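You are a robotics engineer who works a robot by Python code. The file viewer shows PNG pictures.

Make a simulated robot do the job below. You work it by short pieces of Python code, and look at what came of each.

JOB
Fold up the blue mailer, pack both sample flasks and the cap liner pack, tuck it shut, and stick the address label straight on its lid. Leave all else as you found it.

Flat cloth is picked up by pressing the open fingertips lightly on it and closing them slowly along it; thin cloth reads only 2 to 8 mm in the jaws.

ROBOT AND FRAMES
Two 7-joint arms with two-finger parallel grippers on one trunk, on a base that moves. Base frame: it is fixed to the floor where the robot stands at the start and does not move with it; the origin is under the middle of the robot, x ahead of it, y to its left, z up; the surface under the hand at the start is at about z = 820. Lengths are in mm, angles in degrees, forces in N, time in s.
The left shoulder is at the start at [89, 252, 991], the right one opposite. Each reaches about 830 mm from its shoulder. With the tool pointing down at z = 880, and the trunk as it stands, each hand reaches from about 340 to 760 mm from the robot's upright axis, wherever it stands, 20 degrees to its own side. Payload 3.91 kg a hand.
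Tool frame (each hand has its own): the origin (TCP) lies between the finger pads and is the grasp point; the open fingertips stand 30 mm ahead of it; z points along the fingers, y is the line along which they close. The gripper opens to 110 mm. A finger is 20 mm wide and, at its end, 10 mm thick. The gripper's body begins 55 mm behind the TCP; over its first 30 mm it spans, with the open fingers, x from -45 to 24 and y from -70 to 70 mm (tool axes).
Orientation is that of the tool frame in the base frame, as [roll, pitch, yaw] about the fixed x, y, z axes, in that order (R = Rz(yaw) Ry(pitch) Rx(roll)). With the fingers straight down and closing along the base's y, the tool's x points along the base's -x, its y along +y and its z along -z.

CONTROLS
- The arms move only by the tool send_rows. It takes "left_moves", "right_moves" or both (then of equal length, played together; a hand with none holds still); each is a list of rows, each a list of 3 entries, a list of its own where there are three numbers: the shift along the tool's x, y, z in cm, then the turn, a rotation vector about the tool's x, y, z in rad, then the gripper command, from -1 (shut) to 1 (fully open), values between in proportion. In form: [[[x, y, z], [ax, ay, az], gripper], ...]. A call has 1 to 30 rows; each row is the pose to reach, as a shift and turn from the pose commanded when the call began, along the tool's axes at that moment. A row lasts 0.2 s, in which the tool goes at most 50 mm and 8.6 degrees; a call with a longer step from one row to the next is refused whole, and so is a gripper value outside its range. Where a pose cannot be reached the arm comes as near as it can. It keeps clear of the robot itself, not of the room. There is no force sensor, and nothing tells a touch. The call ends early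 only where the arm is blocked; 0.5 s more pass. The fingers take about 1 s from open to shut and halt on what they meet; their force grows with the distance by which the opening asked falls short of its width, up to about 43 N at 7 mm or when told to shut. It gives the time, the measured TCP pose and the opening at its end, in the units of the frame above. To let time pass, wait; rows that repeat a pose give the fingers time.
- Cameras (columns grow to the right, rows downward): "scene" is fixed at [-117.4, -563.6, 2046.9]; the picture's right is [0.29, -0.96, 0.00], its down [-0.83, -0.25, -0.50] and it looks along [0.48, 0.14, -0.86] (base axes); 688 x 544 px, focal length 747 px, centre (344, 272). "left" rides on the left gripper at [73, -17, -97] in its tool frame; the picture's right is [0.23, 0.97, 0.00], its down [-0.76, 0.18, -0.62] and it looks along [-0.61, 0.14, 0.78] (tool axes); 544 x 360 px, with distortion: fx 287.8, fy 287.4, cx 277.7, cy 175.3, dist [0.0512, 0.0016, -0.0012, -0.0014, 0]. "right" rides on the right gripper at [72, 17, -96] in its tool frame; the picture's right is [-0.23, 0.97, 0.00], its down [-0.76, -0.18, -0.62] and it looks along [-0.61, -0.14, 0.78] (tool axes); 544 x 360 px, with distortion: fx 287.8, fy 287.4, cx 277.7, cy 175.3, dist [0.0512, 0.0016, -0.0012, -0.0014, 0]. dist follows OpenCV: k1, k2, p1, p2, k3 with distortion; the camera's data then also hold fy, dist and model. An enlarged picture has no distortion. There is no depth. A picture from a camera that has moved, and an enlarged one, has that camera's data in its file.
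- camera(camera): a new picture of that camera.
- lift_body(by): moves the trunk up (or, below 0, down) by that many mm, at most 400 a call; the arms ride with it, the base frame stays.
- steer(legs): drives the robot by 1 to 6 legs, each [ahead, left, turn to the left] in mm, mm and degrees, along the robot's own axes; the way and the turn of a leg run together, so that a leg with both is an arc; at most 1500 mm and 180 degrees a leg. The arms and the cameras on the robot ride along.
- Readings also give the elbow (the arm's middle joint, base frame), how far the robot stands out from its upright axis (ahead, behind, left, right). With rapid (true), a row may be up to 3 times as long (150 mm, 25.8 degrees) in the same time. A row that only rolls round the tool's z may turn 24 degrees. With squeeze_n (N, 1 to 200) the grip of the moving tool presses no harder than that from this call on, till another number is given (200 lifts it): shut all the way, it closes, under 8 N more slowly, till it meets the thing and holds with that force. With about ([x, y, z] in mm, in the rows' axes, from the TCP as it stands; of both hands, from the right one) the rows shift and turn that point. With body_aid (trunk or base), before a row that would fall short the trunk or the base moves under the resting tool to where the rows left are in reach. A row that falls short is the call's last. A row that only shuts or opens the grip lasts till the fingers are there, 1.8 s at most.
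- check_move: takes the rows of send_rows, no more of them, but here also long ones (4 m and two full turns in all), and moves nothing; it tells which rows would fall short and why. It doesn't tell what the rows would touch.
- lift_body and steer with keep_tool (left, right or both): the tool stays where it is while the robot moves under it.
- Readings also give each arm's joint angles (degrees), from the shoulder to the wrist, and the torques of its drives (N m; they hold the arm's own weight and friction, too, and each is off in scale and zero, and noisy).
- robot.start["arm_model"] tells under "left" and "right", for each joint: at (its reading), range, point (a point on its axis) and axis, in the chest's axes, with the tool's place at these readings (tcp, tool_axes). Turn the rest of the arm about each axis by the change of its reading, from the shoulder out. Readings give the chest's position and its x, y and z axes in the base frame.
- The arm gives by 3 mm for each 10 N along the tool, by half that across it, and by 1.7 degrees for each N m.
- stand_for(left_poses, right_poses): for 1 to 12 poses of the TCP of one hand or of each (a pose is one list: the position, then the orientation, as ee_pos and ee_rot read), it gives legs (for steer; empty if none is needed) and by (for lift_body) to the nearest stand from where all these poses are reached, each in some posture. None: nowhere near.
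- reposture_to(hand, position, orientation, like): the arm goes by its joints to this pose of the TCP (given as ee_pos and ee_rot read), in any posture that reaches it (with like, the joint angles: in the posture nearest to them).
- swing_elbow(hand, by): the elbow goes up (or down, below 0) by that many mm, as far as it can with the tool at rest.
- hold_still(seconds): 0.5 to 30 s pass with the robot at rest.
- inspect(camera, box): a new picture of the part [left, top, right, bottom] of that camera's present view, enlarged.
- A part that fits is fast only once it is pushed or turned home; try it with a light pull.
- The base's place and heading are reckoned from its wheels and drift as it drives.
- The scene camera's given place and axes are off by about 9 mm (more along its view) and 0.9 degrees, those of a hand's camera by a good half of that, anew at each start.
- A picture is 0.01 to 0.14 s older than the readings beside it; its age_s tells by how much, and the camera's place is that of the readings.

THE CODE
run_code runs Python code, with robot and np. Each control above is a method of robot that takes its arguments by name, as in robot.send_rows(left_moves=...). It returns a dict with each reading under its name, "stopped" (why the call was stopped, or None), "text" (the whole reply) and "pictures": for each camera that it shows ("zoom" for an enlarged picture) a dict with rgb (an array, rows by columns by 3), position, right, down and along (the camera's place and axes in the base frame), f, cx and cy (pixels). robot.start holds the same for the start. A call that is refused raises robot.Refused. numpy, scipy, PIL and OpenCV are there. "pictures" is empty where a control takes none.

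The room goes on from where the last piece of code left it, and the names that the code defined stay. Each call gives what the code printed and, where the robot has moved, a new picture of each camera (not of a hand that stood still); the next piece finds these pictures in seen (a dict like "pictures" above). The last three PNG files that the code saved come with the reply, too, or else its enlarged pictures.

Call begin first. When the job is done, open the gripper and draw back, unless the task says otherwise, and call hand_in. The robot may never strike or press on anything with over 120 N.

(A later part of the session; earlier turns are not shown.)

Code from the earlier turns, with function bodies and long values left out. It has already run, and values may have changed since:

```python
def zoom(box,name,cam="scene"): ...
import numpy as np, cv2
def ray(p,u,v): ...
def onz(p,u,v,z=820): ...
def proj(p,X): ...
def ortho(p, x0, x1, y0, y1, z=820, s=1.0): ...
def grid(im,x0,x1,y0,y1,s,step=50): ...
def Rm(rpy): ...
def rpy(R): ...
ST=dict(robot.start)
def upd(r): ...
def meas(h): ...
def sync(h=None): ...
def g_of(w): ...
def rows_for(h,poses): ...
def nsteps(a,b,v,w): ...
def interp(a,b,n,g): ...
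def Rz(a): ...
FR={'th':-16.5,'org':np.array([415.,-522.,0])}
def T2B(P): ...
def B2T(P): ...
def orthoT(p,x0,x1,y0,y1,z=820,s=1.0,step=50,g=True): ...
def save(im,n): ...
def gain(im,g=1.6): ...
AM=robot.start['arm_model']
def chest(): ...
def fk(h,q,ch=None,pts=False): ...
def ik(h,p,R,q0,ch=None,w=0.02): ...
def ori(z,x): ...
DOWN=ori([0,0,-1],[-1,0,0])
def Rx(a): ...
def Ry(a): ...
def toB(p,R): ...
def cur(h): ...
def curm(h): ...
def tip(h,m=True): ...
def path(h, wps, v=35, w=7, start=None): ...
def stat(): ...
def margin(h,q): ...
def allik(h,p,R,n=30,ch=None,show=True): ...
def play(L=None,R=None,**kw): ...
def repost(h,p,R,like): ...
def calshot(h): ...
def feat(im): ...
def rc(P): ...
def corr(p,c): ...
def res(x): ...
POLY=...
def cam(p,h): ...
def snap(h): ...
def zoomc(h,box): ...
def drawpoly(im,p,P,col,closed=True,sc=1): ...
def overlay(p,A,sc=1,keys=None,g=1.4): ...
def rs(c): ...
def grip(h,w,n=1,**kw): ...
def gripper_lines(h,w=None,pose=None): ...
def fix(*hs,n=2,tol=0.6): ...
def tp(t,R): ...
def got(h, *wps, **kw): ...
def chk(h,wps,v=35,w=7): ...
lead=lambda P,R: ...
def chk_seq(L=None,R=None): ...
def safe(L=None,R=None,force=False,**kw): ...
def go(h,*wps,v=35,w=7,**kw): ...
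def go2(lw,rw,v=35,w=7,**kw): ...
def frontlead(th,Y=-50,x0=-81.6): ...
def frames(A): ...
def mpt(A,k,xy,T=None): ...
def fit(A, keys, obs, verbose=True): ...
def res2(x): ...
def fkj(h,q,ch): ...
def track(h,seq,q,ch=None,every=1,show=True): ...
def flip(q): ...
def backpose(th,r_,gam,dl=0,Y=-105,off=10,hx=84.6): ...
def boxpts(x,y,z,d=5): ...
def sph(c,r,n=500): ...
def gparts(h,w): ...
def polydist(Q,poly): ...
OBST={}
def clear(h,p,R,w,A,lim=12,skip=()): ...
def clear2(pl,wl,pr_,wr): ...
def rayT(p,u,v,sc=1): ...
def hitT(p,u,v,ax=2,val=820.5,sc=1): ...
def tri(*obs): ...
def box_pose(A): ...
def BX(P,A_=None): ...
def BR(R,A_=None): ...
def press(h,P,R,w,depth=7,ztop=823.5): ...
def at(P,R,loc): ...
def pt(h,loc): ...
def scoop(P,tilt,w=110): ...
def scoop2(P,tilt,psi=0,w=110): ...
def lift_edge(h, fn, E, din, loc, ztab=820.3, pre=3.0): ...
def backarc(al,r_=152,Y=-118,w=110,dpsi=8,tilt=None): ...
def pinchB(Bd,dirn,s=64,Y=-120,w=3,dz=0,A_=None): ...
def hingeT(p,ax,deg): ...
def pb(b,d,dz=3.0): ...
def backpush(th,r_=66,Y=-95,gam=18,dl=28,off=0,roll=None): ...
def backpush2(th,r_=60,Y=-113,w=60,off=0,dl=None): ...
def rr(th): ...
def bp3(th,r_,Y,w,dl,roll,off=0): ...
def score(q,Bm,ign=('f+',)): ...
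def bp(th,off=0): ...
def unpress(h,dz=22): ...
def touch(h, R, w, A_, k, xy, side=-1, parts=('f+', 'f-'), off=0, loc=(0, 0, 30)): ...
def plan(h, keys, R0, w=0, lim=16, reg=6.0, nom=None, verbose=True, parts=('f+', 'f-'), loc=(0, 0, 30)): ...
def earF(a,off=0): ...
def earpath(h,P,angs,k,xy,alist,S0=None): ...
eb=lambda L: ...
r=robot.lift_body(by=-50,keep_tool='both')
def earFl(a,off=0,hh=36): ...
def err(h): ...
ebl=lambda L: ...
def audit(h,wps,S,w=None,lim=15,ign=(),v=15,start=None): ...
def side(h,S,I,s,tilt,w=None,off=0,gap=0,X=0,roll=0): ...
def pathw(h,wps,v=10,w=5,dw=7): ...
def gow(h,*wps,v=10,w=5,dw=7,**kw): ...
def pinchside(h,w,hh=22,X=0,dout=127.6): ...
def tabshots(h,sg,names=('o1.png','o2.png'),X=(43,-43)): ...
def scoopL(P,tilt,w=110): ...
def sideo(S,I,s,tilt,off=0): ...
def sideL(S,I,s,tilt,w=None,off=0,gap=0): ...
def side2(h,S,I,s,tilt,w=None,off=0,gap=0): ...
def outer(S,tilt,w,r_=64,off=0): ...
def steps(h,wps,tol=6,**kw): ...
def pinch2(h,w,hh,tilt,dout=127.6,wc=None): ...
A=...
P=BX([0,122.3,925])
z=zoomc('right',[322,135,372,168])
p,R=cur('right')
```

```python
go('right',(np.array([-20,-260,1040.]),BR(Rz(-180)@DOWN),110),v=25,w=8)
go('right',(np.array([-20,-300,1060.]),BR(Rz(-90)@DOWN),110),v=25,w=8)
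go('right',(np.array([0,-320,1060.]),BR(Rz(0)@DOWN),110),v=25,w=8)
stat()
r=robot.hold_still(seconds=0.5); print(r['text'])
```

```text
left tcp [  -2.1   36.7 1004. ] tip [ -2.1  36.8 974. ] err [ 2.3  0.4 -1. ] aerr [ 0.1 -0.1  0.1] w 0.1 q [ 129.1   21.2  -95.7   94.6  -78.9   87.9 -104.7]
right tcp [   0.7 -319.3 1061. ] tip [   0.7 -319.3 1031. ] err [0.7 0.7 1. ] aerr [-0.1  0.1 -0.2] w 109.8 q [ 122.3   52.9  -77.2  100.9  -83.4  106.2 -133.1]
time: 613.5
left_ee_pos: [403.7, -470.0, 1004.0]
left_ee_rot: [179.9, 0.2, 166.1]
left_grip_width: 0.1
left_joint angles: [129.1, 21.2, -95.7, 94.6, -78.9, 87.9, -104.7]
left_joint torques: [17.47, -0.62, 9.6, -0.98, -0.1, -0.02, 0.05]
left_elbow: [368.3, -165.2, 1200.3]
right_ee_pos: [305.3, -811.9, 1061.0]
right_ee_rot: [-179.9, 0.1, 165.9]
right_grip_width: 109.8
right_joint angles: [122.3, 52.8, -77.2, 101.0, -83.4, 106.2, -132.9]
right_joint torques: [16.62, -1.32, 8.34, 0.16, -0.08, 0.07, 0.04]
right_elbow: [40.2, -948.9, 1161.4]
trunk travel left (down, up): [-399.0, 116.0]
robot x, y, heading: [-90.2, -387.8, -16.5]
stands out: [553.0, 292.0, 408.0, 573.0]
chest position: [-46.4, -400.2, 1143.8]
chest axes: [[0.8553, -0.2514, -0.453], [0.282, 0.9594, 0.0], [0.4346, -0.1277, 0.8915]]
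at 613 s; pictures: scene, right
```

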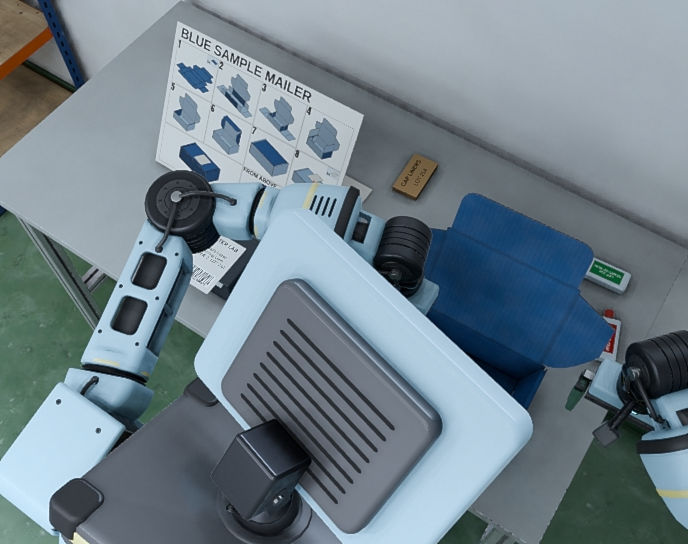

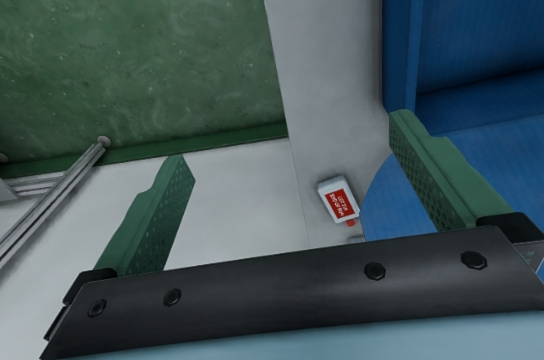

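```python
from scipy.spatial.transform import Rotation as Rot
RB=Rz(FR['th'])
def poseB(p,R): return list(map(float,T2B(np.array(p,float))))+list(map(float,Rot.from_matrix(RB@R).as_euler('xyz',degrees=True)))
print(poseB(*cur('right')))
for nm,kw in (('green',dict(right_poses=[poseB([362,-208,852],Rz(-90)@DOWN),poseB([362,-208,950],Rz(-90)@DOWN)])),
              ('red',dict(right_poses=[poseB([245,-268,852],Rz(14)@DOWN),poseB([245,-268,1000],Rz(14)@DOWN)])),
              ('liner',dict(left_poses=[poseB([358,205,852],DOWN),poseB([358,205,950],DOWN)]))):
    r=robot.stand_for(**kw); print(nm,r['text'])
print(robot.start['text'][:1500])
```

```text
[304.40877860514627, -812.6076981953411, 1060.0, 180.0, 0.0, 166.24895626695437]
green legs: [[300.0, 75.0, 0.0]]
by: 0.0
red legs: [[225.0, 75.0, 0.0]]
by: 0.0
liner legs: [[300.0, 75.0, 0.0]]
by: 0.0
time: 0.0
left_ee_pos: [448.7, 356.7, 1059.5]
left_ee_rot: [-180.0, 0.2, -179.9]
left_grip_width: 110.1
left_joint angles: [17.3, 128.1, 40.8, 100.7, -51.5, 97.4, -146.9]
left_joint torques: [10.02, 5.9, 7.85, -4.26, -0.13, 0.02, 0.07]
left_elbow: [180.9, 500.9, 1190.9]
right_ee_pos: [324.0, -406.6, 1005.6]
right_ee_rot: [-179.9, -0.1, -180.0]
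right_grip_width: 109.9
right_joint angles: [59.6, 111.7, 5.9, 125.4, -55.4, 101.3, -144.5]
right_joint torques: [4.54, 10.49, 6.37, -3.38, -0.06, 0.06, 0.04]
right_elbow: [64.4, -559.2, 1118.7]
trunk travel left (down, up): [-250.0, 264.0]
robot x, y, heading: [-1.1, -0.8, 0.2]
stands out: [500.0, 321.0, 583.0, 639.0]
chest position: [73.7, 0.0, 1002.8]
chest axes: [[0.8068, 0.0, -0.5908], [0.0, 1.0, 0.0], [0.5908, 0.0, 0.8068]]
at 613 s; pictures: scene
```

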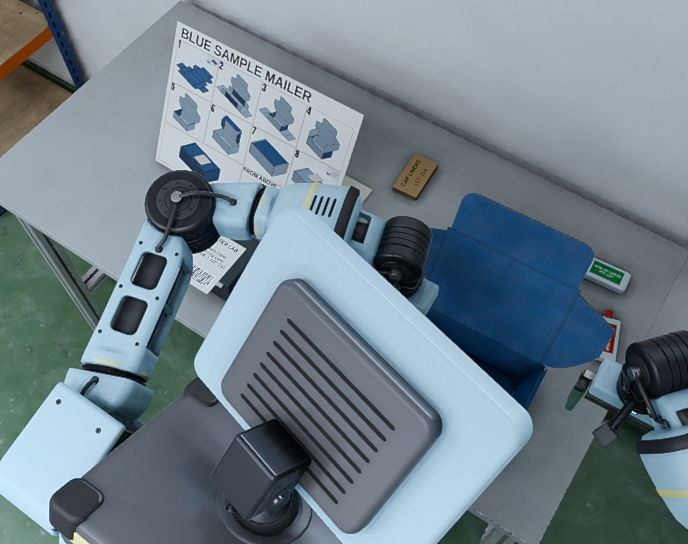

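```python
for h in ('left','right'):
    print(AM[h]['range'])
    pos,RR,P=fk(h,ST[h+'_joint angles'],pts=True); print(np.round([B2T(x) for x in P]))
```

```text
[[-66.0, 170.0], [-23.0, 147.0], [-147.0, 147.0], [2.0, 144.0], [-164.0, 164.0], [-115.0, 115.0], [-172.0, 172.0]]
[[-436.  158. 1135.]
 [-436.  228. 1135.]
 [-345.  264. 1154.]
 [-122.  321. 1200.]
 [ -64.  236. 1202.]
 [  -2.   37. 1194.]
 [  -1.   37. 1139.]]
[[-66.0, 170.0], [-23.0, 147.0], [-147.0, 147.0], [2.0, 144.0], [-164.0, 164.0], [-115.0, 115.0], [-172.0, 172.0]]
[[-435. -206. 1135.]
 [-435. -276. 1135.]
 [-375. -356. 1140.]
 [-212. -523. 1162.]
 [-129. -472. 1193.]
 [   2. -319. 1251.]
 [   2. -320. 1196.]]
at 613 s; pictures: none, as the robot has not moved
```

```python
go('right',(np.array([-10,-380,1040.]),Rz(-110)@DOWN,110),v=25,w=8)
go('right',(np.array([-70,-400,1000.]),Rz(-230)@Ry(-20)@DOWN,110),v=25,w=8)
p=snap('right')
im=cv2.resize(np.ascontiguousarray(p['rgb']),None,fx=2,fy=2,interpolation=cv2.INTER_CUBIC)
for X in (-149,-249,-349):
    drawpoly(im,p,np.array([[X,-200,820],[X,-25,820],[X,150,820],[X,-25,820.]]),(255,255,0),sc=2)
save(im,'o1.png'); stat()
```

```text
left tcp [  -2.    36.6 1004.2] tip [ -1.9  36.7 974.2] err [ 2.4  0.3 -0.8] aerr [ 0.1 -0.2 -0.1] w 0.1 q [ 128.8   21.2  -95.9   94.6  -79.1   87.7 -104.8]
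right tcp [ -70.5 -400.5 1000.7] tip [ -77.1 -392.8  972.5] err [-0.5 -0.5  0.7] aerr [-0.2 -0.1 -0.3] w 109.8 q [122.5  72.  -89.8 103.3 -67.   97.7  84.2]
at 621 s; pictures: scene, right, o1.png
```

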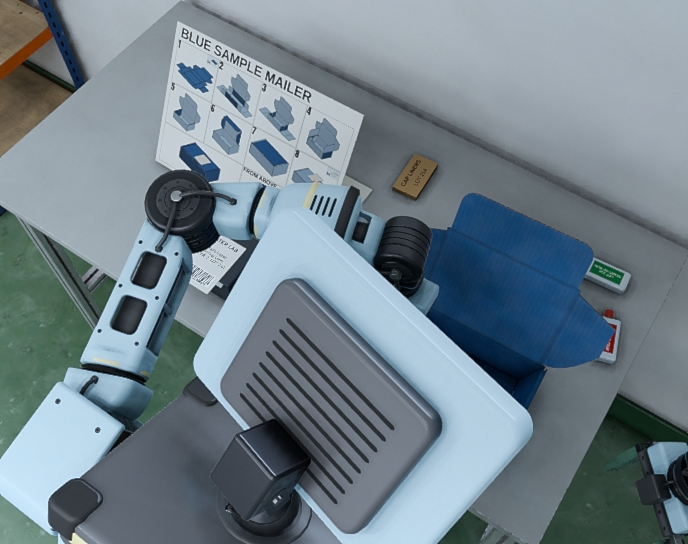

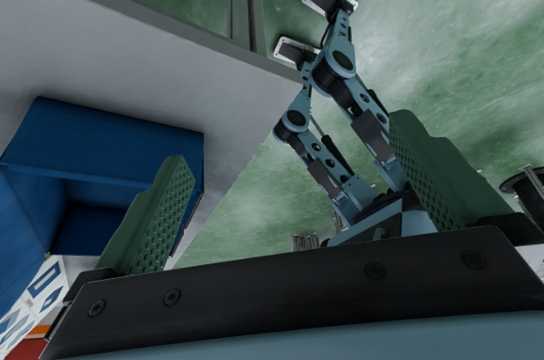

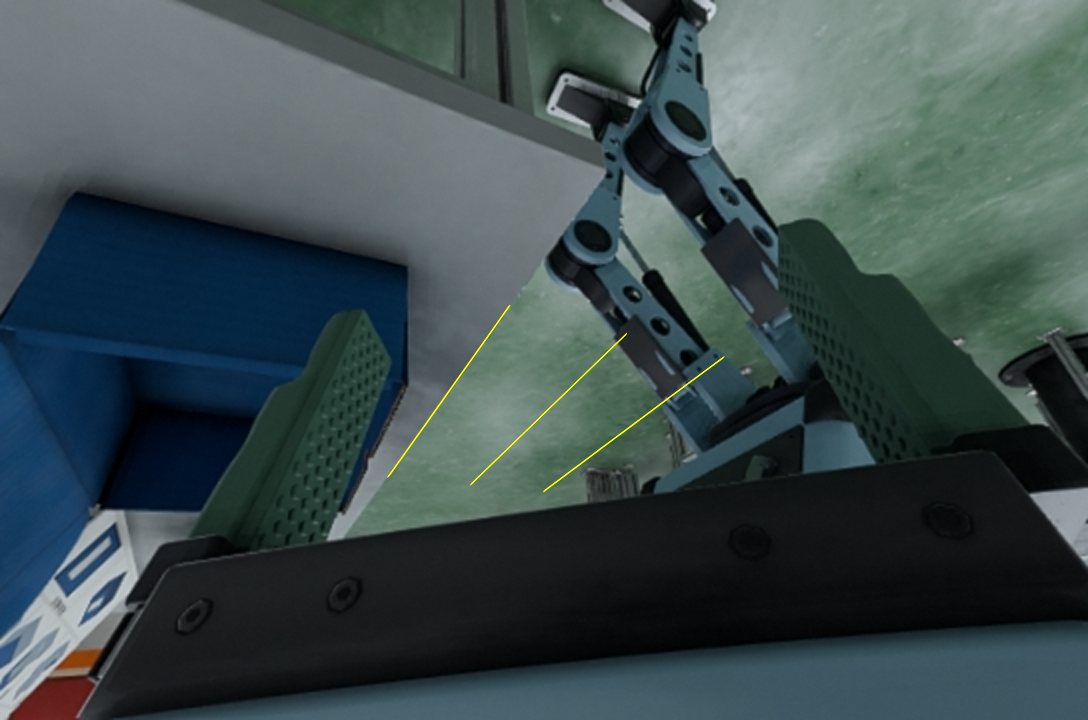

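```python
go('right',(np.array([20,-400,1040.]),Rz(-110)@DOWN,110),v=25,w=8)
go('right',(np.array([110,-380,1040.]),Rz(0)@DOWN,110),v=25,w=8)
go('left',(np.array([20,100,1040.]),DOWN,90),(np.array([70,185,1040.]),DOWN,90),v=25)
def stepT(dx,dy,keep='both'):
    t0=ST['time']; kw=dict(keep_tool=keep) if keep else {}
    r=robot.steer(legs=[[dx,dy,0]],**kw); upd(r); sync()
    b=ST['robot x, y, heading']; print('step',dx,dy,'t %.1f'%(ST['time']-t0),r['stopped'],'axis',B2T(np.array([b[0],b[1],0]))[:2].round(1),b[2],[l for l in r['text'].split('\n') if not any(l.startswith(k) for k in('time','left_','right_','trunk travel','robot x','stands','chest'))])
    return r
stepT(50,0); stepT(50,0); stepT(50,0)
stat()
```

```text
step 50 0 t 1.9 None axis [-454.7  -26.1] -16.2 []
step 50 0 t 1.8 None axis [-402.7  -24.1] -16.4 []
step 50 0 t 2.0 None axis [-353.4  -24.4] -16.2 []
left tcp [  69.1  185.7 1037.4] tip [  69.2  185.6 1007.4] err [0. 0. 0.] aerr [0. 0. 0.] w 90.0 q [ 131.1   50.2  -91.9  120.2  -77.2   93.3 -110. ]
right tcp [ 109.4 -380.  1042.3] tip [ 109.3 -380.  1012.3] err [0. 0. 0.] aerr [0. 0. 0.] w 109.8 q [ 119.8   65.5  -78.7  108.9  -83.7  103.5 -135.5]
at 635 s; pictures: scene, right, left
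```

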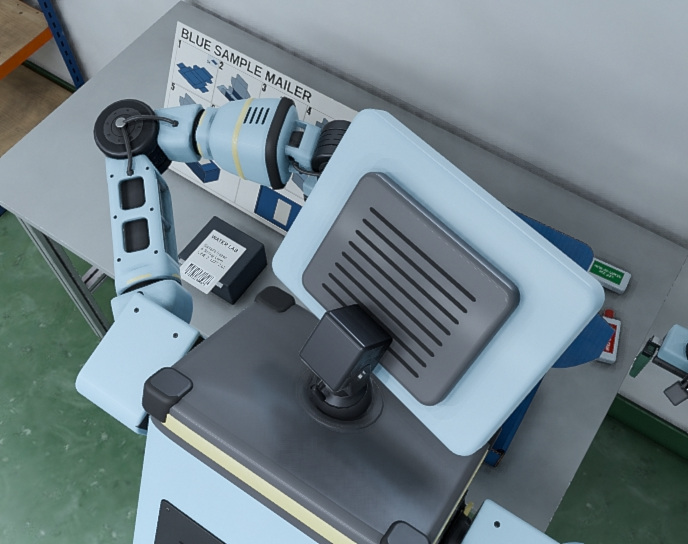

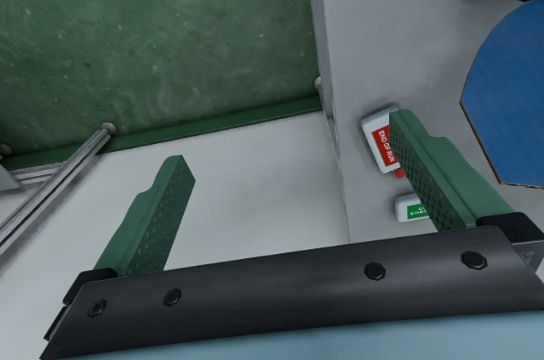

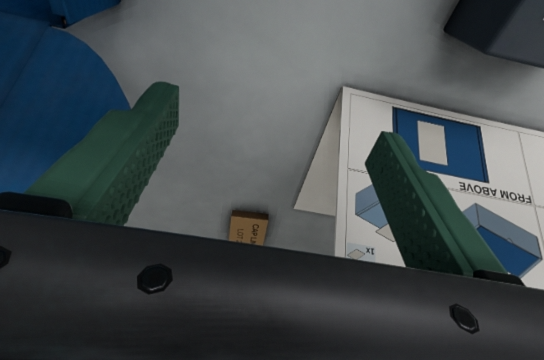

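```python
stepT(45,0)
pR0=snap('right')
wps=[(np.array([200,-340,1010.]),DOWN,110),(np.array([260,-300,985.]),DOWN,110)]
print(audit('right',wps,A,lim=40))
go('right',*wps,v=25)
pR1=snap('right'); save(cv2.resize(pR1['rgb'],None,fx=2,fy=2,interpolation=cv2.INTER_CUBIC),'o1.png')
stat(); print(B2T(np.array(ST['right_elbow'])))
```

```text
step 45 0 t 1.7 None axis [-306.5  -24.9] -16.4 []
{'f+:Dr': 19}
left tcp [  69.4  185.3 1037.4] tip [  69.5  185.3 1007.4] err [ 0.4 -0.1 -0.1] aerr [0. 0. 0.] w 90.0 q [ 131.4   53.4  -90.4  129.4  -75.6   93.2 -103.7]
right tcp [ 261.3 -300.9  983.6] tip [ 261.2 -300.9  953.6] err [ 1.3 -0.9 -1.4] aerr [-0.1  0.2  0. ] w 109.8 q [ 114.2   43.9  -81.8   86.6  -91.8   97.  -137.3]
[  17.2 -482.1 1135.4]
at 640 s; pictures: scene, right, o1.png
```

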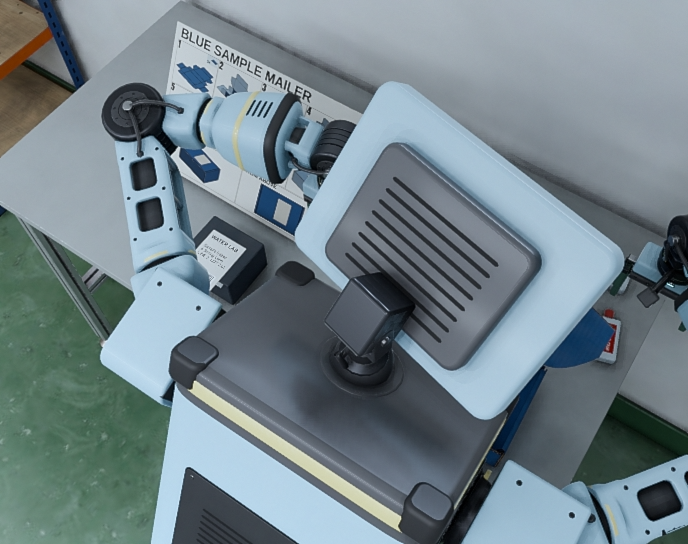

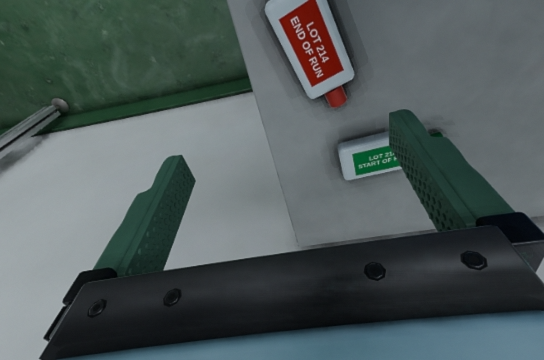

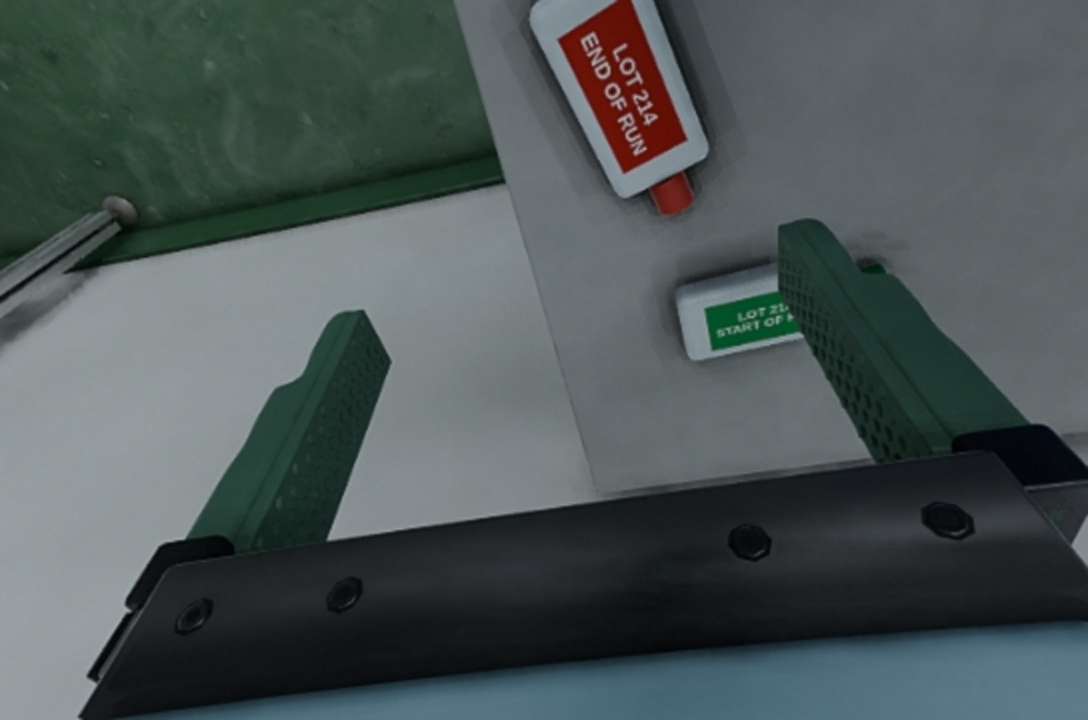

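```python
wps=[(np.array([290,-300,985.]),Rz(45)@DOWN,110),(np.array([300,-245,975.]),Rz(48)@DOWN,110)]
print(audit('right',wps,A,lim=40))
go('right',*wps,v=25)
pR2=snap('right'); save(cv2.resize(pR2['rgb'],None,fx=2,fy=2,interpolation=cv2.INTER_CUBIC),'o1.png')
stat(); print(B2T(np.array(ST['right_elbow'])))
```

```text
{}
right hand would fall short: row 6, 7, 8, 9, 10 (row 6: joint 7 at its end (1 is at the shoulder); short by 5.0 mm and 7.0 degrees; another posture of the arm reaches the last pose; with body_aid the robot looks for a place from which the rows are in reach)
Traceback (most recent call last):
  File "code117", line 3, in <module>
    go('right',*wps,v=25)
    ~~^^^^^^^^^^^^^^^^^^^
  File "code21", line 12, in go
    return safe(**{'L' if h=='left' else 'R':path(h,wps,v,w)},**kw)
  File "code21", line 9, in safe
    if 'short' in t and not force: print(t); raise RuntimeError('not reachable, not moved')
                                             ^^^^^^^^^^^^^^^^^^^^^^^^^^^^^^^^^^^^^^^^^^^^^^
RuntimeError: not reachable, not moved
at 640 s; pictures: scene
```

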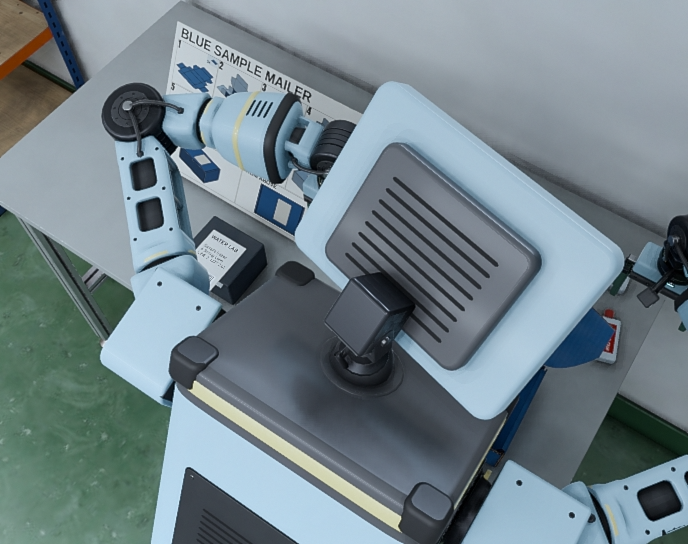

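```python
def armclear(h,A,q=None,ch=None,show=True):
    # forearm / upper arm as capsules against panels and obstacles
    pos,RR,P=fk(h,ST[h+'_joint angles'] if q is None else q,ch,pts=True); P=np.array([B2T(x) for x in P]); T=frames(A); out={}
    for nm,a,b,r in (('upper',P[1],P[3],58),('fore',P[3],P[5],58)):
        W=a+(b-a)*np.linspace(0,1,25)[:,None]
        for k in ('L','T','Dl','Dr','Sl','Sr','F'):
            Q=(W-T[k][:3,3])@T[k][:3,:3]; out[nm+':'+k]=polydist(Q,POLY[k]).min()-r
        for k,(c,Ro,hs) in OBST.items():
            Q=np.abs((W-c)@Ro)-hs; out[nm+':'+k]=np.linalg.norm(np.maximum(Q,0),axis=1).min()-r
    return {k:round(float(v)) for k,v in out.items() if v<70}
def armaudit(h,wps,A,ch=None,q=None,start=None,v=25):
    o=track(h,path(h,wps,v,8,start=start),ST[h+'_joint angles'] if q is None else q,ch,show=False); W={}
    for q_,e,_ in o:
        for k,val in armclear(h,A,q_,ch).items(): W[k]=min(W.get(k,99),val)
    return W,'e%.0f'%max(x[1] for x in o),'m%.0f'%min(margin(h,x[0]) for x in o),np.round(o[-1][0]),np.round(o[-1][2])
wps=[(np.array([320,-290,985.]),Rz(-20)@DOWN,110),(np.array([330,-260,985.]),Rz(-90)@DOWN,110),(np.array([330,-185,975.]),Rz(-90)@DOWN,110)]
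print(audit('right',wps,A,lim=40)); print(armaudit('right',wps,A))
```

```text
{}
({'fore:T': 42}, 'e0', 'm20', array([ 124.,   20., -101.,   61.,  -80.,   86.,  -50.]), array([  77., -361., 1180.]))
at 640 s; pictures: none, as the robot has not moved
```

```python
go('right',*wps,v=25,w=8)
pR2=snap('right'); save(cv2.resize(pR2['rgb'],None,fx=2,fy=2,interpolation=cv2.INTER_CUBIC),'o1.png')
stat(); print(B2T(np.array(ST['right_elbow'])), armclear('right',A))
```

```text
left tcp [  69.5  185.5 1037.3] tip [  69.5  185.4 1007.3] err [ 0.5  0.  -0.2] aerr [-0.  -0.  -0.1] w 90.0 q [ 131.4   53.4  -90.4  129.4  -75.6   93.3 -103.7]
right tcp [ 329.6 -185.4  974.8] tip [ 329.7 -185.5  944.8] err [-0.4 -0.4 -0.2] aerr [-0.2 -0.1 -0.2] w 109.8 q [114.   19.9 -80.8  60.9 -96.1  96.4 -49.2]
[  79.8 -360.4 1133.3] {'fore:T': 33}
at 644 s; pictures: scene, right, o1.png
```

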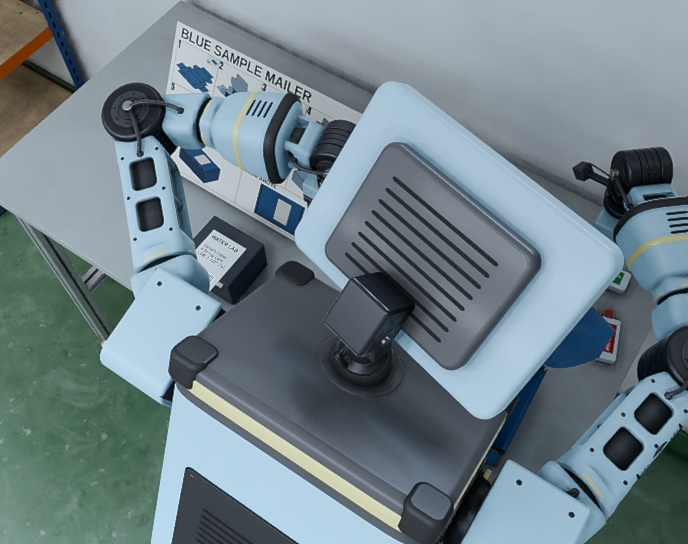

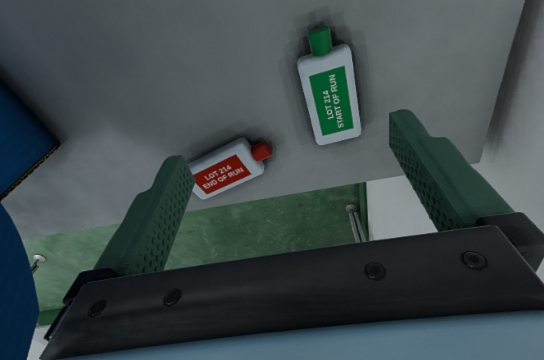

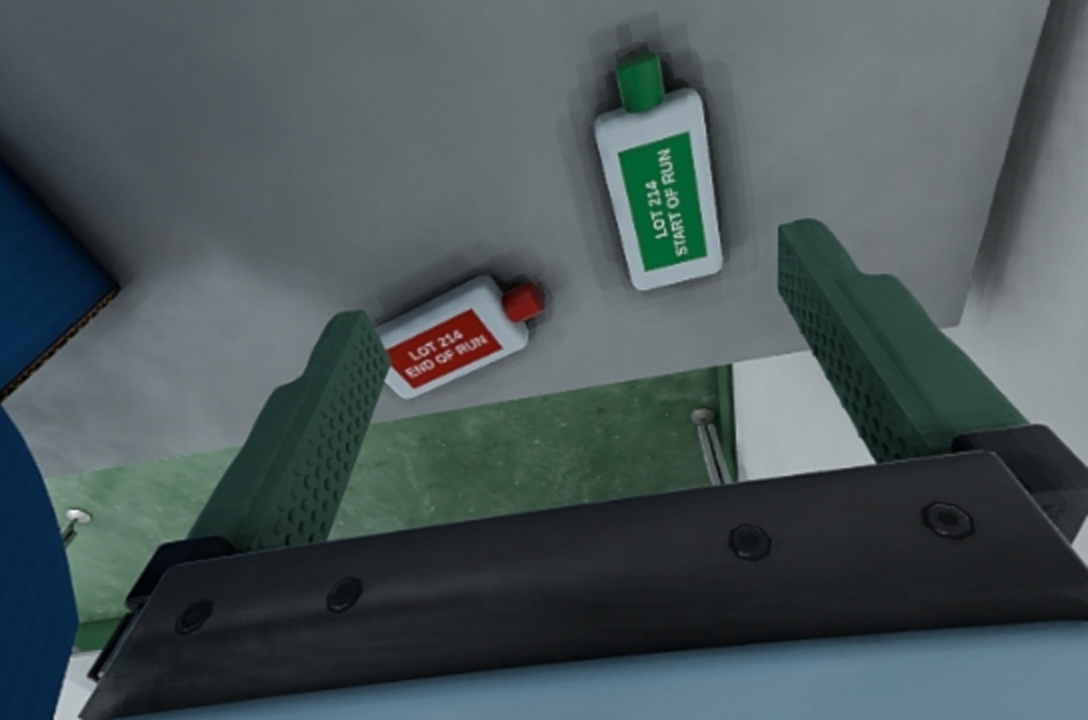

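```python
for a,b in (((558,40),(413,389)),((625,174),(502,349)),((688,139),(471,309)),((704,309),(645,271)),((712,351),(706,257))):
    X,e=tri((pR1,*a,2),(pR2,*b,2)); print(X.round(1),round(e,1))
im1=orthoT(pR1,170,420,-330,-120,z=843,s=3,step=20); im2=orthoT(pR2,170,420,-330,-120,z=843,s=3,step=20)
save(np.hstack([im1,im2]),'o1.png')
```

```text
[ 219.7 -294.9  840.9] 0.5
[ 276.  -278.1  841.7] 0.4
[ 267.8 -250.4  841.2] 0.0
[ 355.6 -249.4  840. ] 0.6
[ 383.9 -247.5  840.9] 0.2
at 644 s; pictures: o1.png
```

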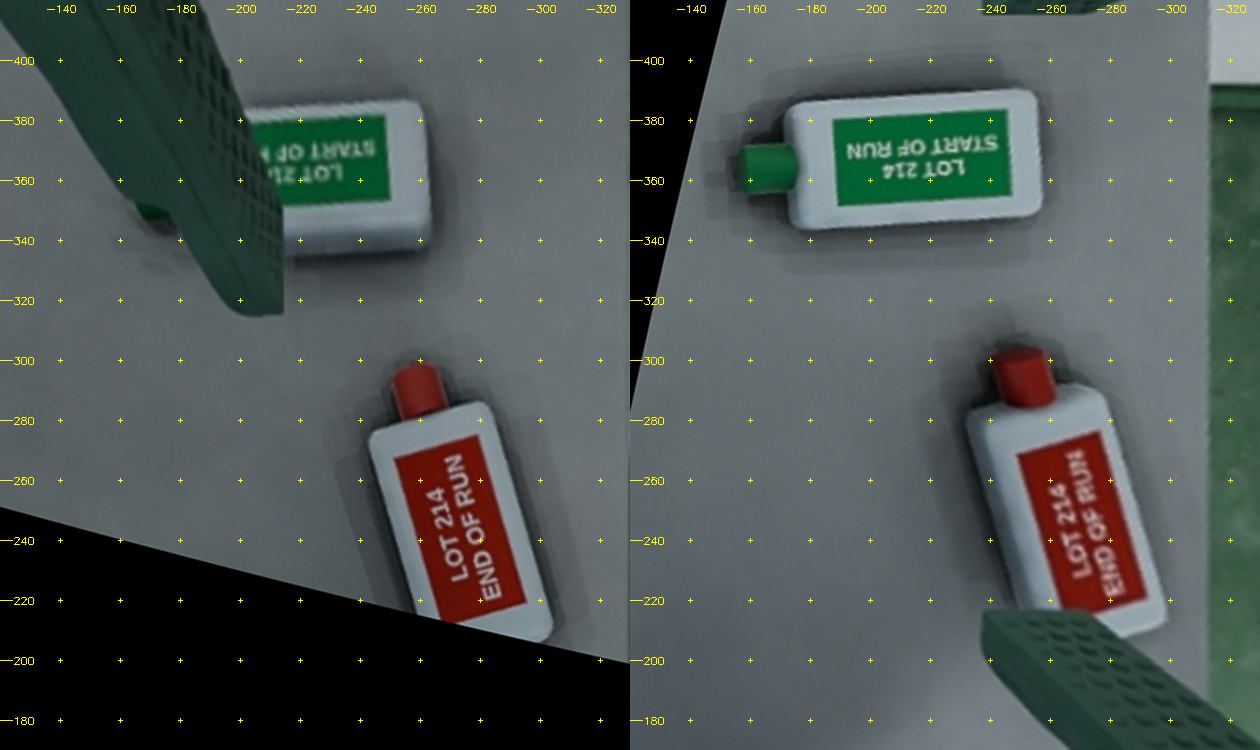

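```python
Rg=Rz(-86.5)@DOWN; Pg=np.array([368,-216.5,0])
OBST['green']=(np.array([367.5,-208,831.]),Rz(93.5),np.array([52,21.5,10.5])); OBST['red']=(np.array([253.5,-269.7,831.]),Rz(16.6),np.array([52,21.5,10.5]))
wps=[(tp(Pg+[0,0,900],Rg),Rg,72),(tp(Pg+[0,0,860],Rg),Rg,72),(tp(Pg+[0,0,826],Rg),Rg,72)]
print(audit('right',wps,A,lim=30)); print(armaudit('right',wps,A))
go('right',*wps[:2],v=20); fix('right'); stat(); print(armclear('right',A))
```

```text
{'f+:green': 14, 'f-:green': 15, 'f+:table': 6, 'f-:table': 6, 'f-:red': 24}
({'fore:T': 34, 'fore:Dr': 14, 'fore:L': 40, 'upper:Dr': 62}, 'e0', 'm22', array([108.,  14., -93.,  39., -91.,  81., -67.]), array([  83., -324., 1096.]))
left tcp [  69.5  185.5 1037.3] tip [  69.7  185.4 1007.3] err [ 0.5  0.  -0.2] aerr [-0.1 -0.2 -0. ] w 90.0 q [ 131.4   53.4  -90.4  129.4  -75.6   93.3 -103.7]
right tcp [ 367.5 -216.4  889.7] tip [ 367.5 -216.4  859.7] err [-0.5  0.1 -0.3] aerr [-0.1 -0.   0.1] w 72.3 q [108.   14.7 -83.1  42.4 -98.9  87.4 -65.9]
{'upper:Dr': 69, 'fore:L': 49, 'fore:T': 34, 'fore:Dr': 27}
at 647 s; pictures: scene, right
```

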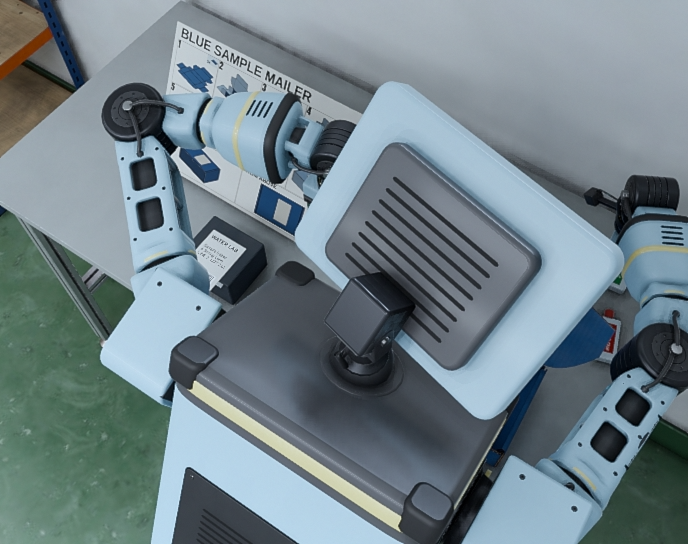

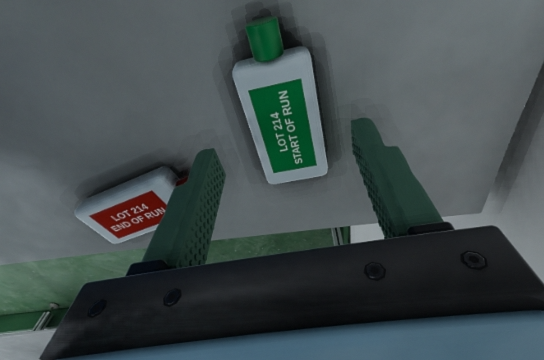

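```python
print(B2T(np.array(ST['right_elbow'])))
r=robot.swing_elbow(hand='right',by=40); upd(r); print(B2T(np.array(ST['right_elbow'])), armclear('right',A), err('right'))
sync('right')
got('right',(Pg+[0,0,845],Rg,72),v=10); fix('right')
got('right',(Pg+[0,0,826],Rg,72),v=8); print(err('right'), armclear('right',A))
grip('right',0,1,squeeze_n=20); grip('right',0,2); print('w',ST['right_grip_width'],err('right'))
got('right',(Pg+[0,0,850],Rg,0),v=8); got('right',(Pg+[-10,-15,900],Rg,0),v=15)
stat()
```

```text
[  83.2 -333.3 1102.4]
[  86.1 -331.3 1139.4] {'fore:L': 59, 'fore:T': 34, 'fore:Dr': 50} [0.4 0.6 1. ]
[-1.4 -0.1 -0.7] {'fore:L': 42, 'fore:T': 31, 'fore:Dr': 25}
w 43.3 [-0.6  0.5 -2.3]
left tcp [  69.6  185.5 1037.1] tip [  69.7  185.4 1007.1] err [ 0.6  0.1 -0.4] aerr [-0.1 -0.2 -0. ] w 90.0 q [ 131.5   53.4  -90.3  129.4  -75.5   93.3 -103.7]
right tcp [ 357.1 -229.1  928.4] tip [ 357.1 -229.2  898.4] err [-0.9  2.4 -1.6] aerr [-0.1 -0.  -0. ] w 43.3 q [ 122.1   18.9 -109.5   51.1  -74.5   80.   -63.3]
at 656 s; pictures: scene, right
```

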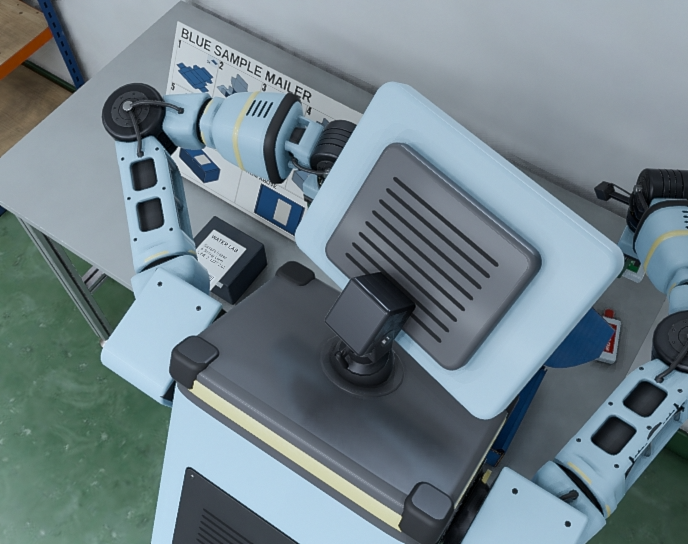

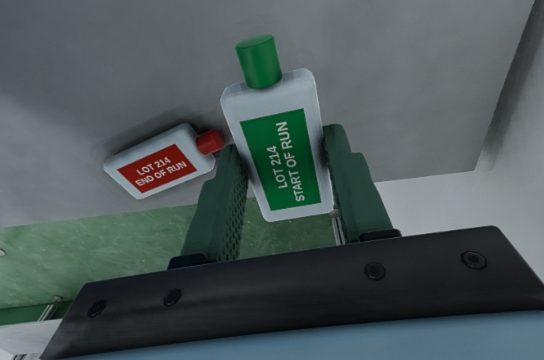

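```python
R0=BR(DOWN)
wps=[(tp([330,-290,960],Rg),Rg,0),(tp([290,-312,985],R0),R0,0),(tp([120,-315,990],R0),R0,0),(tp([40,-290,975],R0),R0,0)]
del OBST['green']
print(audit('right',wps,A,w=44,lim=40)); print(armaudit('right',wps,A))
go('right',*wps,v=20,w=6)
go('left',(np.array([30,215,1037.]),DOWN,90),v=20)
stepT(-80,0)
wps=[(tp(BX([10,-40,965]),R0),R0,0)]
print(audit('right',wps,A,w=44,lim=40)); print(armaudit('right',wps,A))
go('right',*wps,v=20)
p=snap('right'); save(overlay(p,A,2,keys=('bot','F','B','Il','Ir','L')),'o1.png'); stat()
```

```text
{'f+:Dr': 11}
({}, 'e0', 'm6', array([ 131.,   67.,  -94.,  138.,  -80.,   92., -112.]), array([ -87., -571., 1180.]))
step -80 0 t 2.6 None axis [-387.5  -25.9] -16.1 []
{}
({}, 'e0', 'm22', array([129.,  33., -98., 120., -80.,  84., -97.]), array([ -37., -428., 1213.]))
left tcp [  28.7  217.4 1036. ] tip [  28.9  217.3 1006. ] err [ 0.2  0.1 -0.2] aerr [0. 0. 0.] w 90.0 q [ 126.7   55.3  -88.3  121.5  -79.2   95.7 -113.4]
right tcp [  13.8 -124.5  995.5] tip [  13.8 -124.5  965.5] err [0.5 0.8 0.5] aerr [ 0.1  0.  -0. ] w 43.3 q [129.8  32.2 -98.6 119.5 -80.1  83.3 -96.5]
at 670 s; pictures: scene, right, left, o1.png
```

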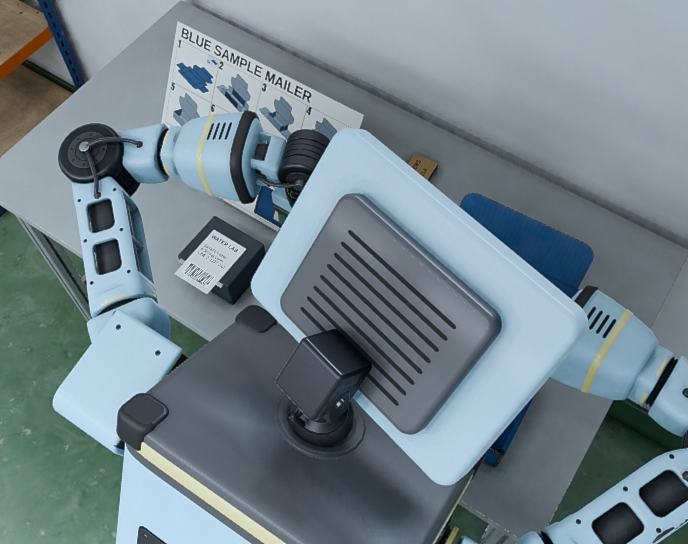

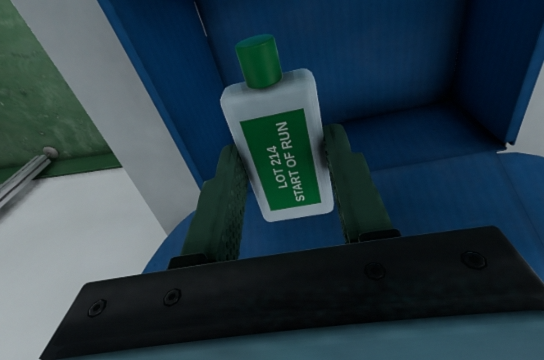

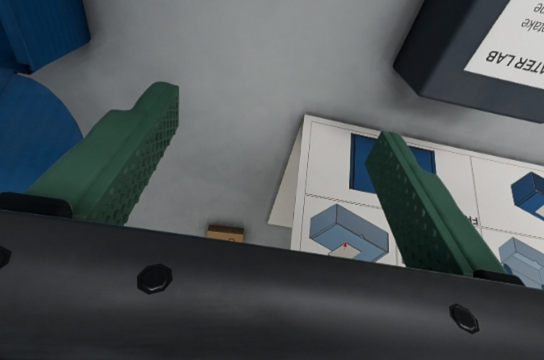

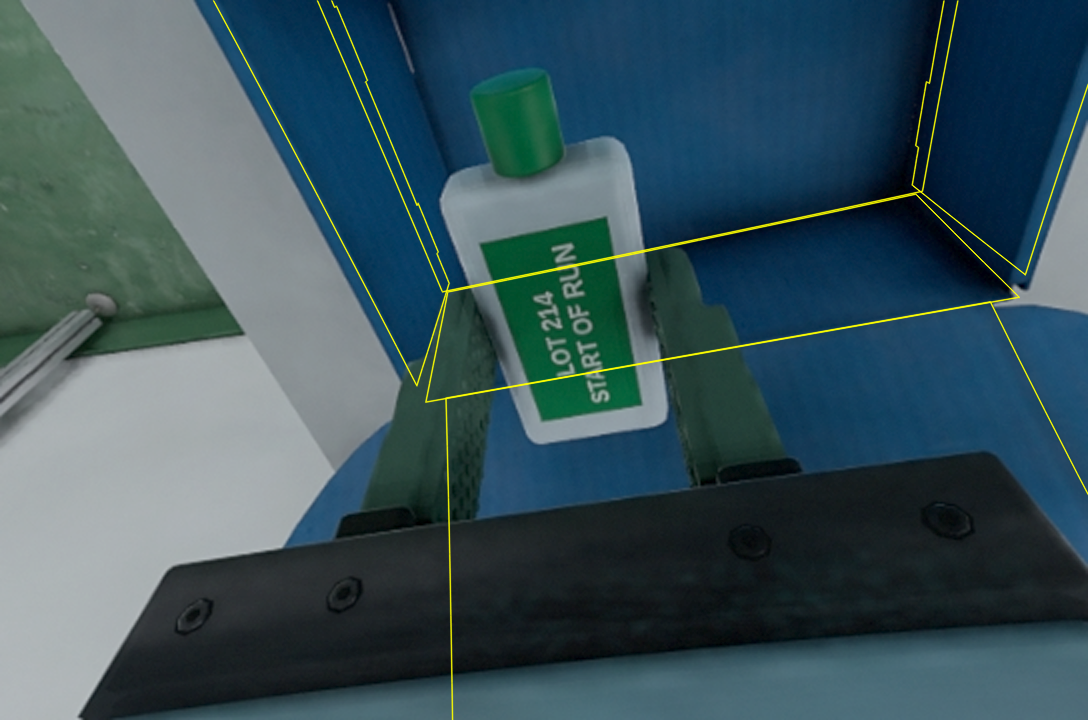

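```python
z=zoomc('right',[90,0,260,113]); save(gain(z['rgb'],2.2),'o1.png')
z2=zoomc('right',[170,0,230,40]); save(gain(z2['rgb'],2.2),'o2.png')
print(hitT(p,395,10,2,823.5,2),hitT(p,412,70,2,823.5,2), BX([0,-119,823.5]))
```

```text
[ -44.6 -184.   823.5] [ -22.4 -184.9  823.5] [   7.1 -204.7  823.5]
at 670 s; pictures: o1.png, o2.png
```

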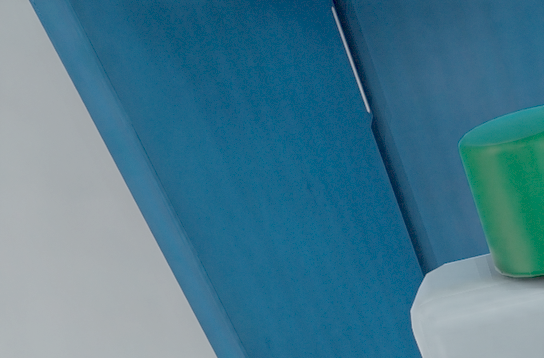

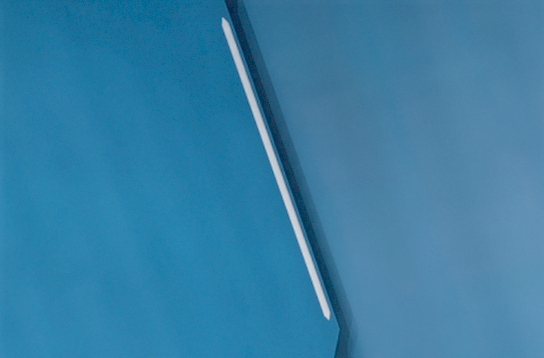

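```python
wps=[(tp([40,-290,985],R0),R0,0),(tp([110,-325,990],R0),R0,0),(tp([230,-315,985],R0),R0,0),(tp([250,-300,930],R0),R0,0)]
print(audit('right',wps,A,w=44,lim=40)); print(armaudit('right',wps,A))
Rl=BR(Rx(-25)@Rz(-45)@DOWN)
wl=[(np.array([0,100,1030.]),DOWN,50),(BX([-5,-10,165]) if BX([0,0,0])[2]>800 else BX([-5,-10,985]),Rl,50)]
print(wl[-1][0],audit('left',wl,A,lim=40)); print(armaudit('left',wl,A))
```

```text
{'f+:Dr': 18, 'cam:Dr': 25}
({}, 'e0', 'm19', array([ 121.,   33., -100.,   63.,  -83.,   86., -153.]), array([ -30., -428., 1169.]))
[ -3.1 -96.1 985. ] {}
({}, 'e0', 'm21', array([ 117.,   16.,  -90.,  113.,  -93.,   65., -125.]), array([  -1.,  293., 1158.]))
at 670 s; pictures: none, as the robot has not moved
```

```python
go('right',*wps,v=20)
go('left',*wl,v=25)
pl=snap('left'); save(overlay(pl,A,2,keys=('bot','F','B','Il','Ir','L'),g=2.0),'o1.png')
save(tabshots('left',-1),'o2.png'); stat()
```

```text
left tcp [ -4.6 -97.3 983.1] tip [  -4.2 -109.8  955.8] err [-1.6 -1.3 -1.9] aerr [ 0.5  0.2 -0.2] w 50.0 q [ 112.8   15.7  -86.2  112.8  -95.1   69.6 -125.2]
right tcp [ 250.4 -300.3  961.3] tip [ 250.5 -300.4  931.3] err [ 0.4 -0.3  1.3] aerr [-0.2 -0.2 -0. ] w 43.3 q [ 122.1   32.  -103.1   62.9  -80.9   84.  -152.6]
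at 678 s; pictures: scene, right, left, o1.png, o2.png
```

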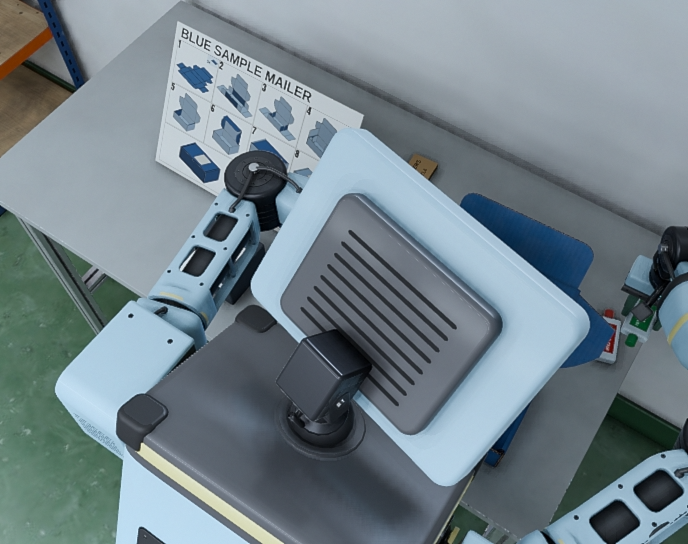

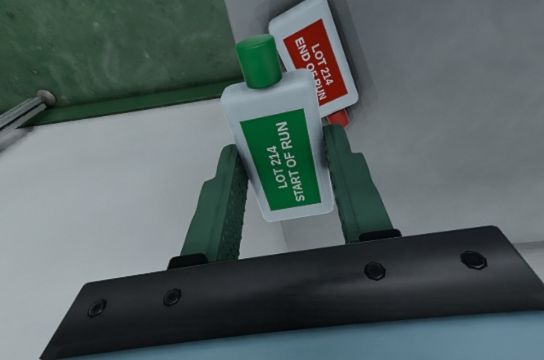

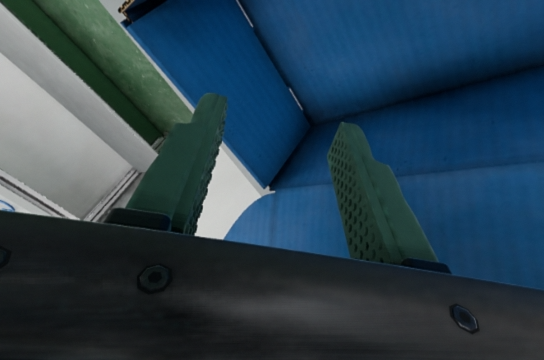

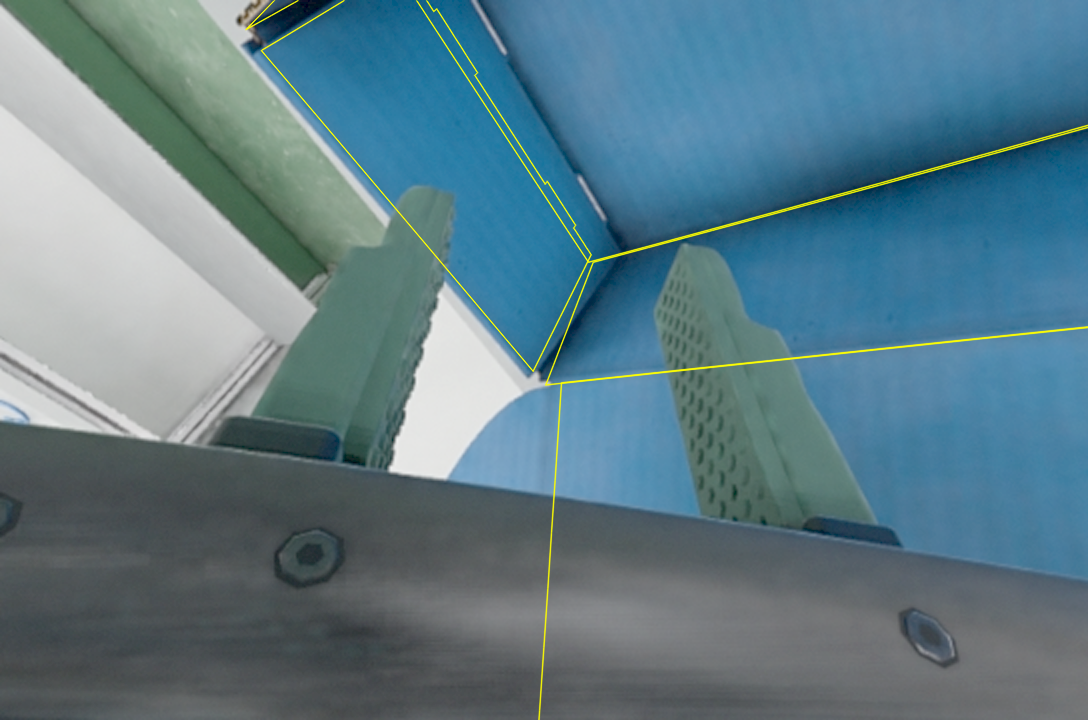

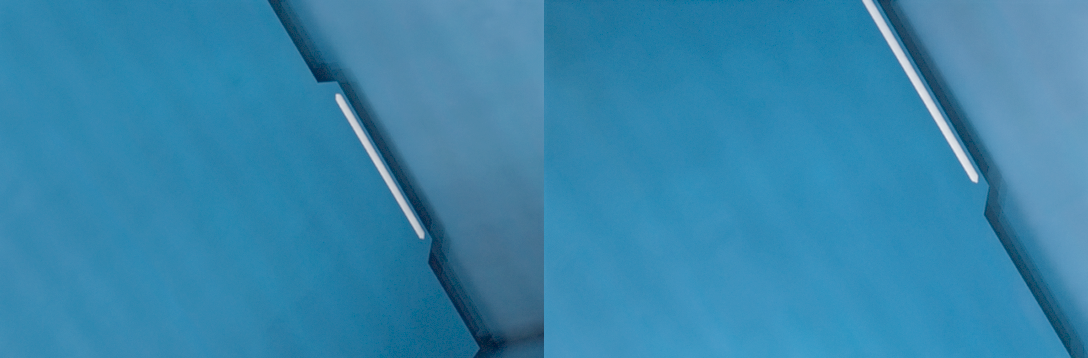

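```python
print({k:np.round(POLY[k],1).tolist() for k in ('Ir','Mr','Sr','F','B','bot')})
for u,v in ((578,175),(609,222),(508,56),(620,250)):
    o,R_=box_pose(A); print(((hitT(pl,u,v,2,824,2)-o)@R_).round(1))
wl=[(tp(BX([0,-105,945]),R0),R0,70)]
print(audit('left',wl,A,lim=40)); print(armaudit('left',wl,A))
go('left',*wl,v=20); fix('left')
pl2=snap('left'); save(overlay(pl2,A,2,keys=('bot','F','B','Il','Ir','L','Mr'),g=2.0),'o1.png')
```

```text
{'Ir': [[-78.5, -215.3], [-75.5, -296.5], [-57.0, -296.5], [-57.0, -299.0], [-29.0, -299.0], [-29.0, -296.5], [29.0, -296.5], [29.0, -299.0], [57.0, -299.0], [57.0, -296.5], [75.5, -296.5], [78.5, -215.3]], 'Mr': [[-78.5, -209.0], [-78.5, -215.3], [78.5, -215.3], [78.5, -209.0]], 'Sr': [[-82.5, -125.6], [-82.5, -209.0], [82.5, -209.0], [82.5, -125.6]], 'F': [[-81.6, -122.5], [-164.4, -122.5], [-164.4, 122.5], [-81.6, 122.5]], 'B': [[81.6, -122.5], [165.0, -122.5], [165.0, 122.5], [81.6, 122.5]], 'bot': [[-81.6, -125.6], [-81.6, 125.6], [81.6, 125.6], [81.6, -125.6]]}
[  31.4 -100.1  824. ]
[ 60.6 -98.8 824. ]
[-28.4 -99.4 824. ]
[  78.3 -102.   824. ]
{'f-:Mr': 39, 'f-:Sr': 39}
({}, 'e0', 'm9', array([123., -14., -95.,  78., -82.,  85., -86.]), array([ -16.,  116., 1187.]))
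at 681 s; pictures: scene, left, o1.png
```

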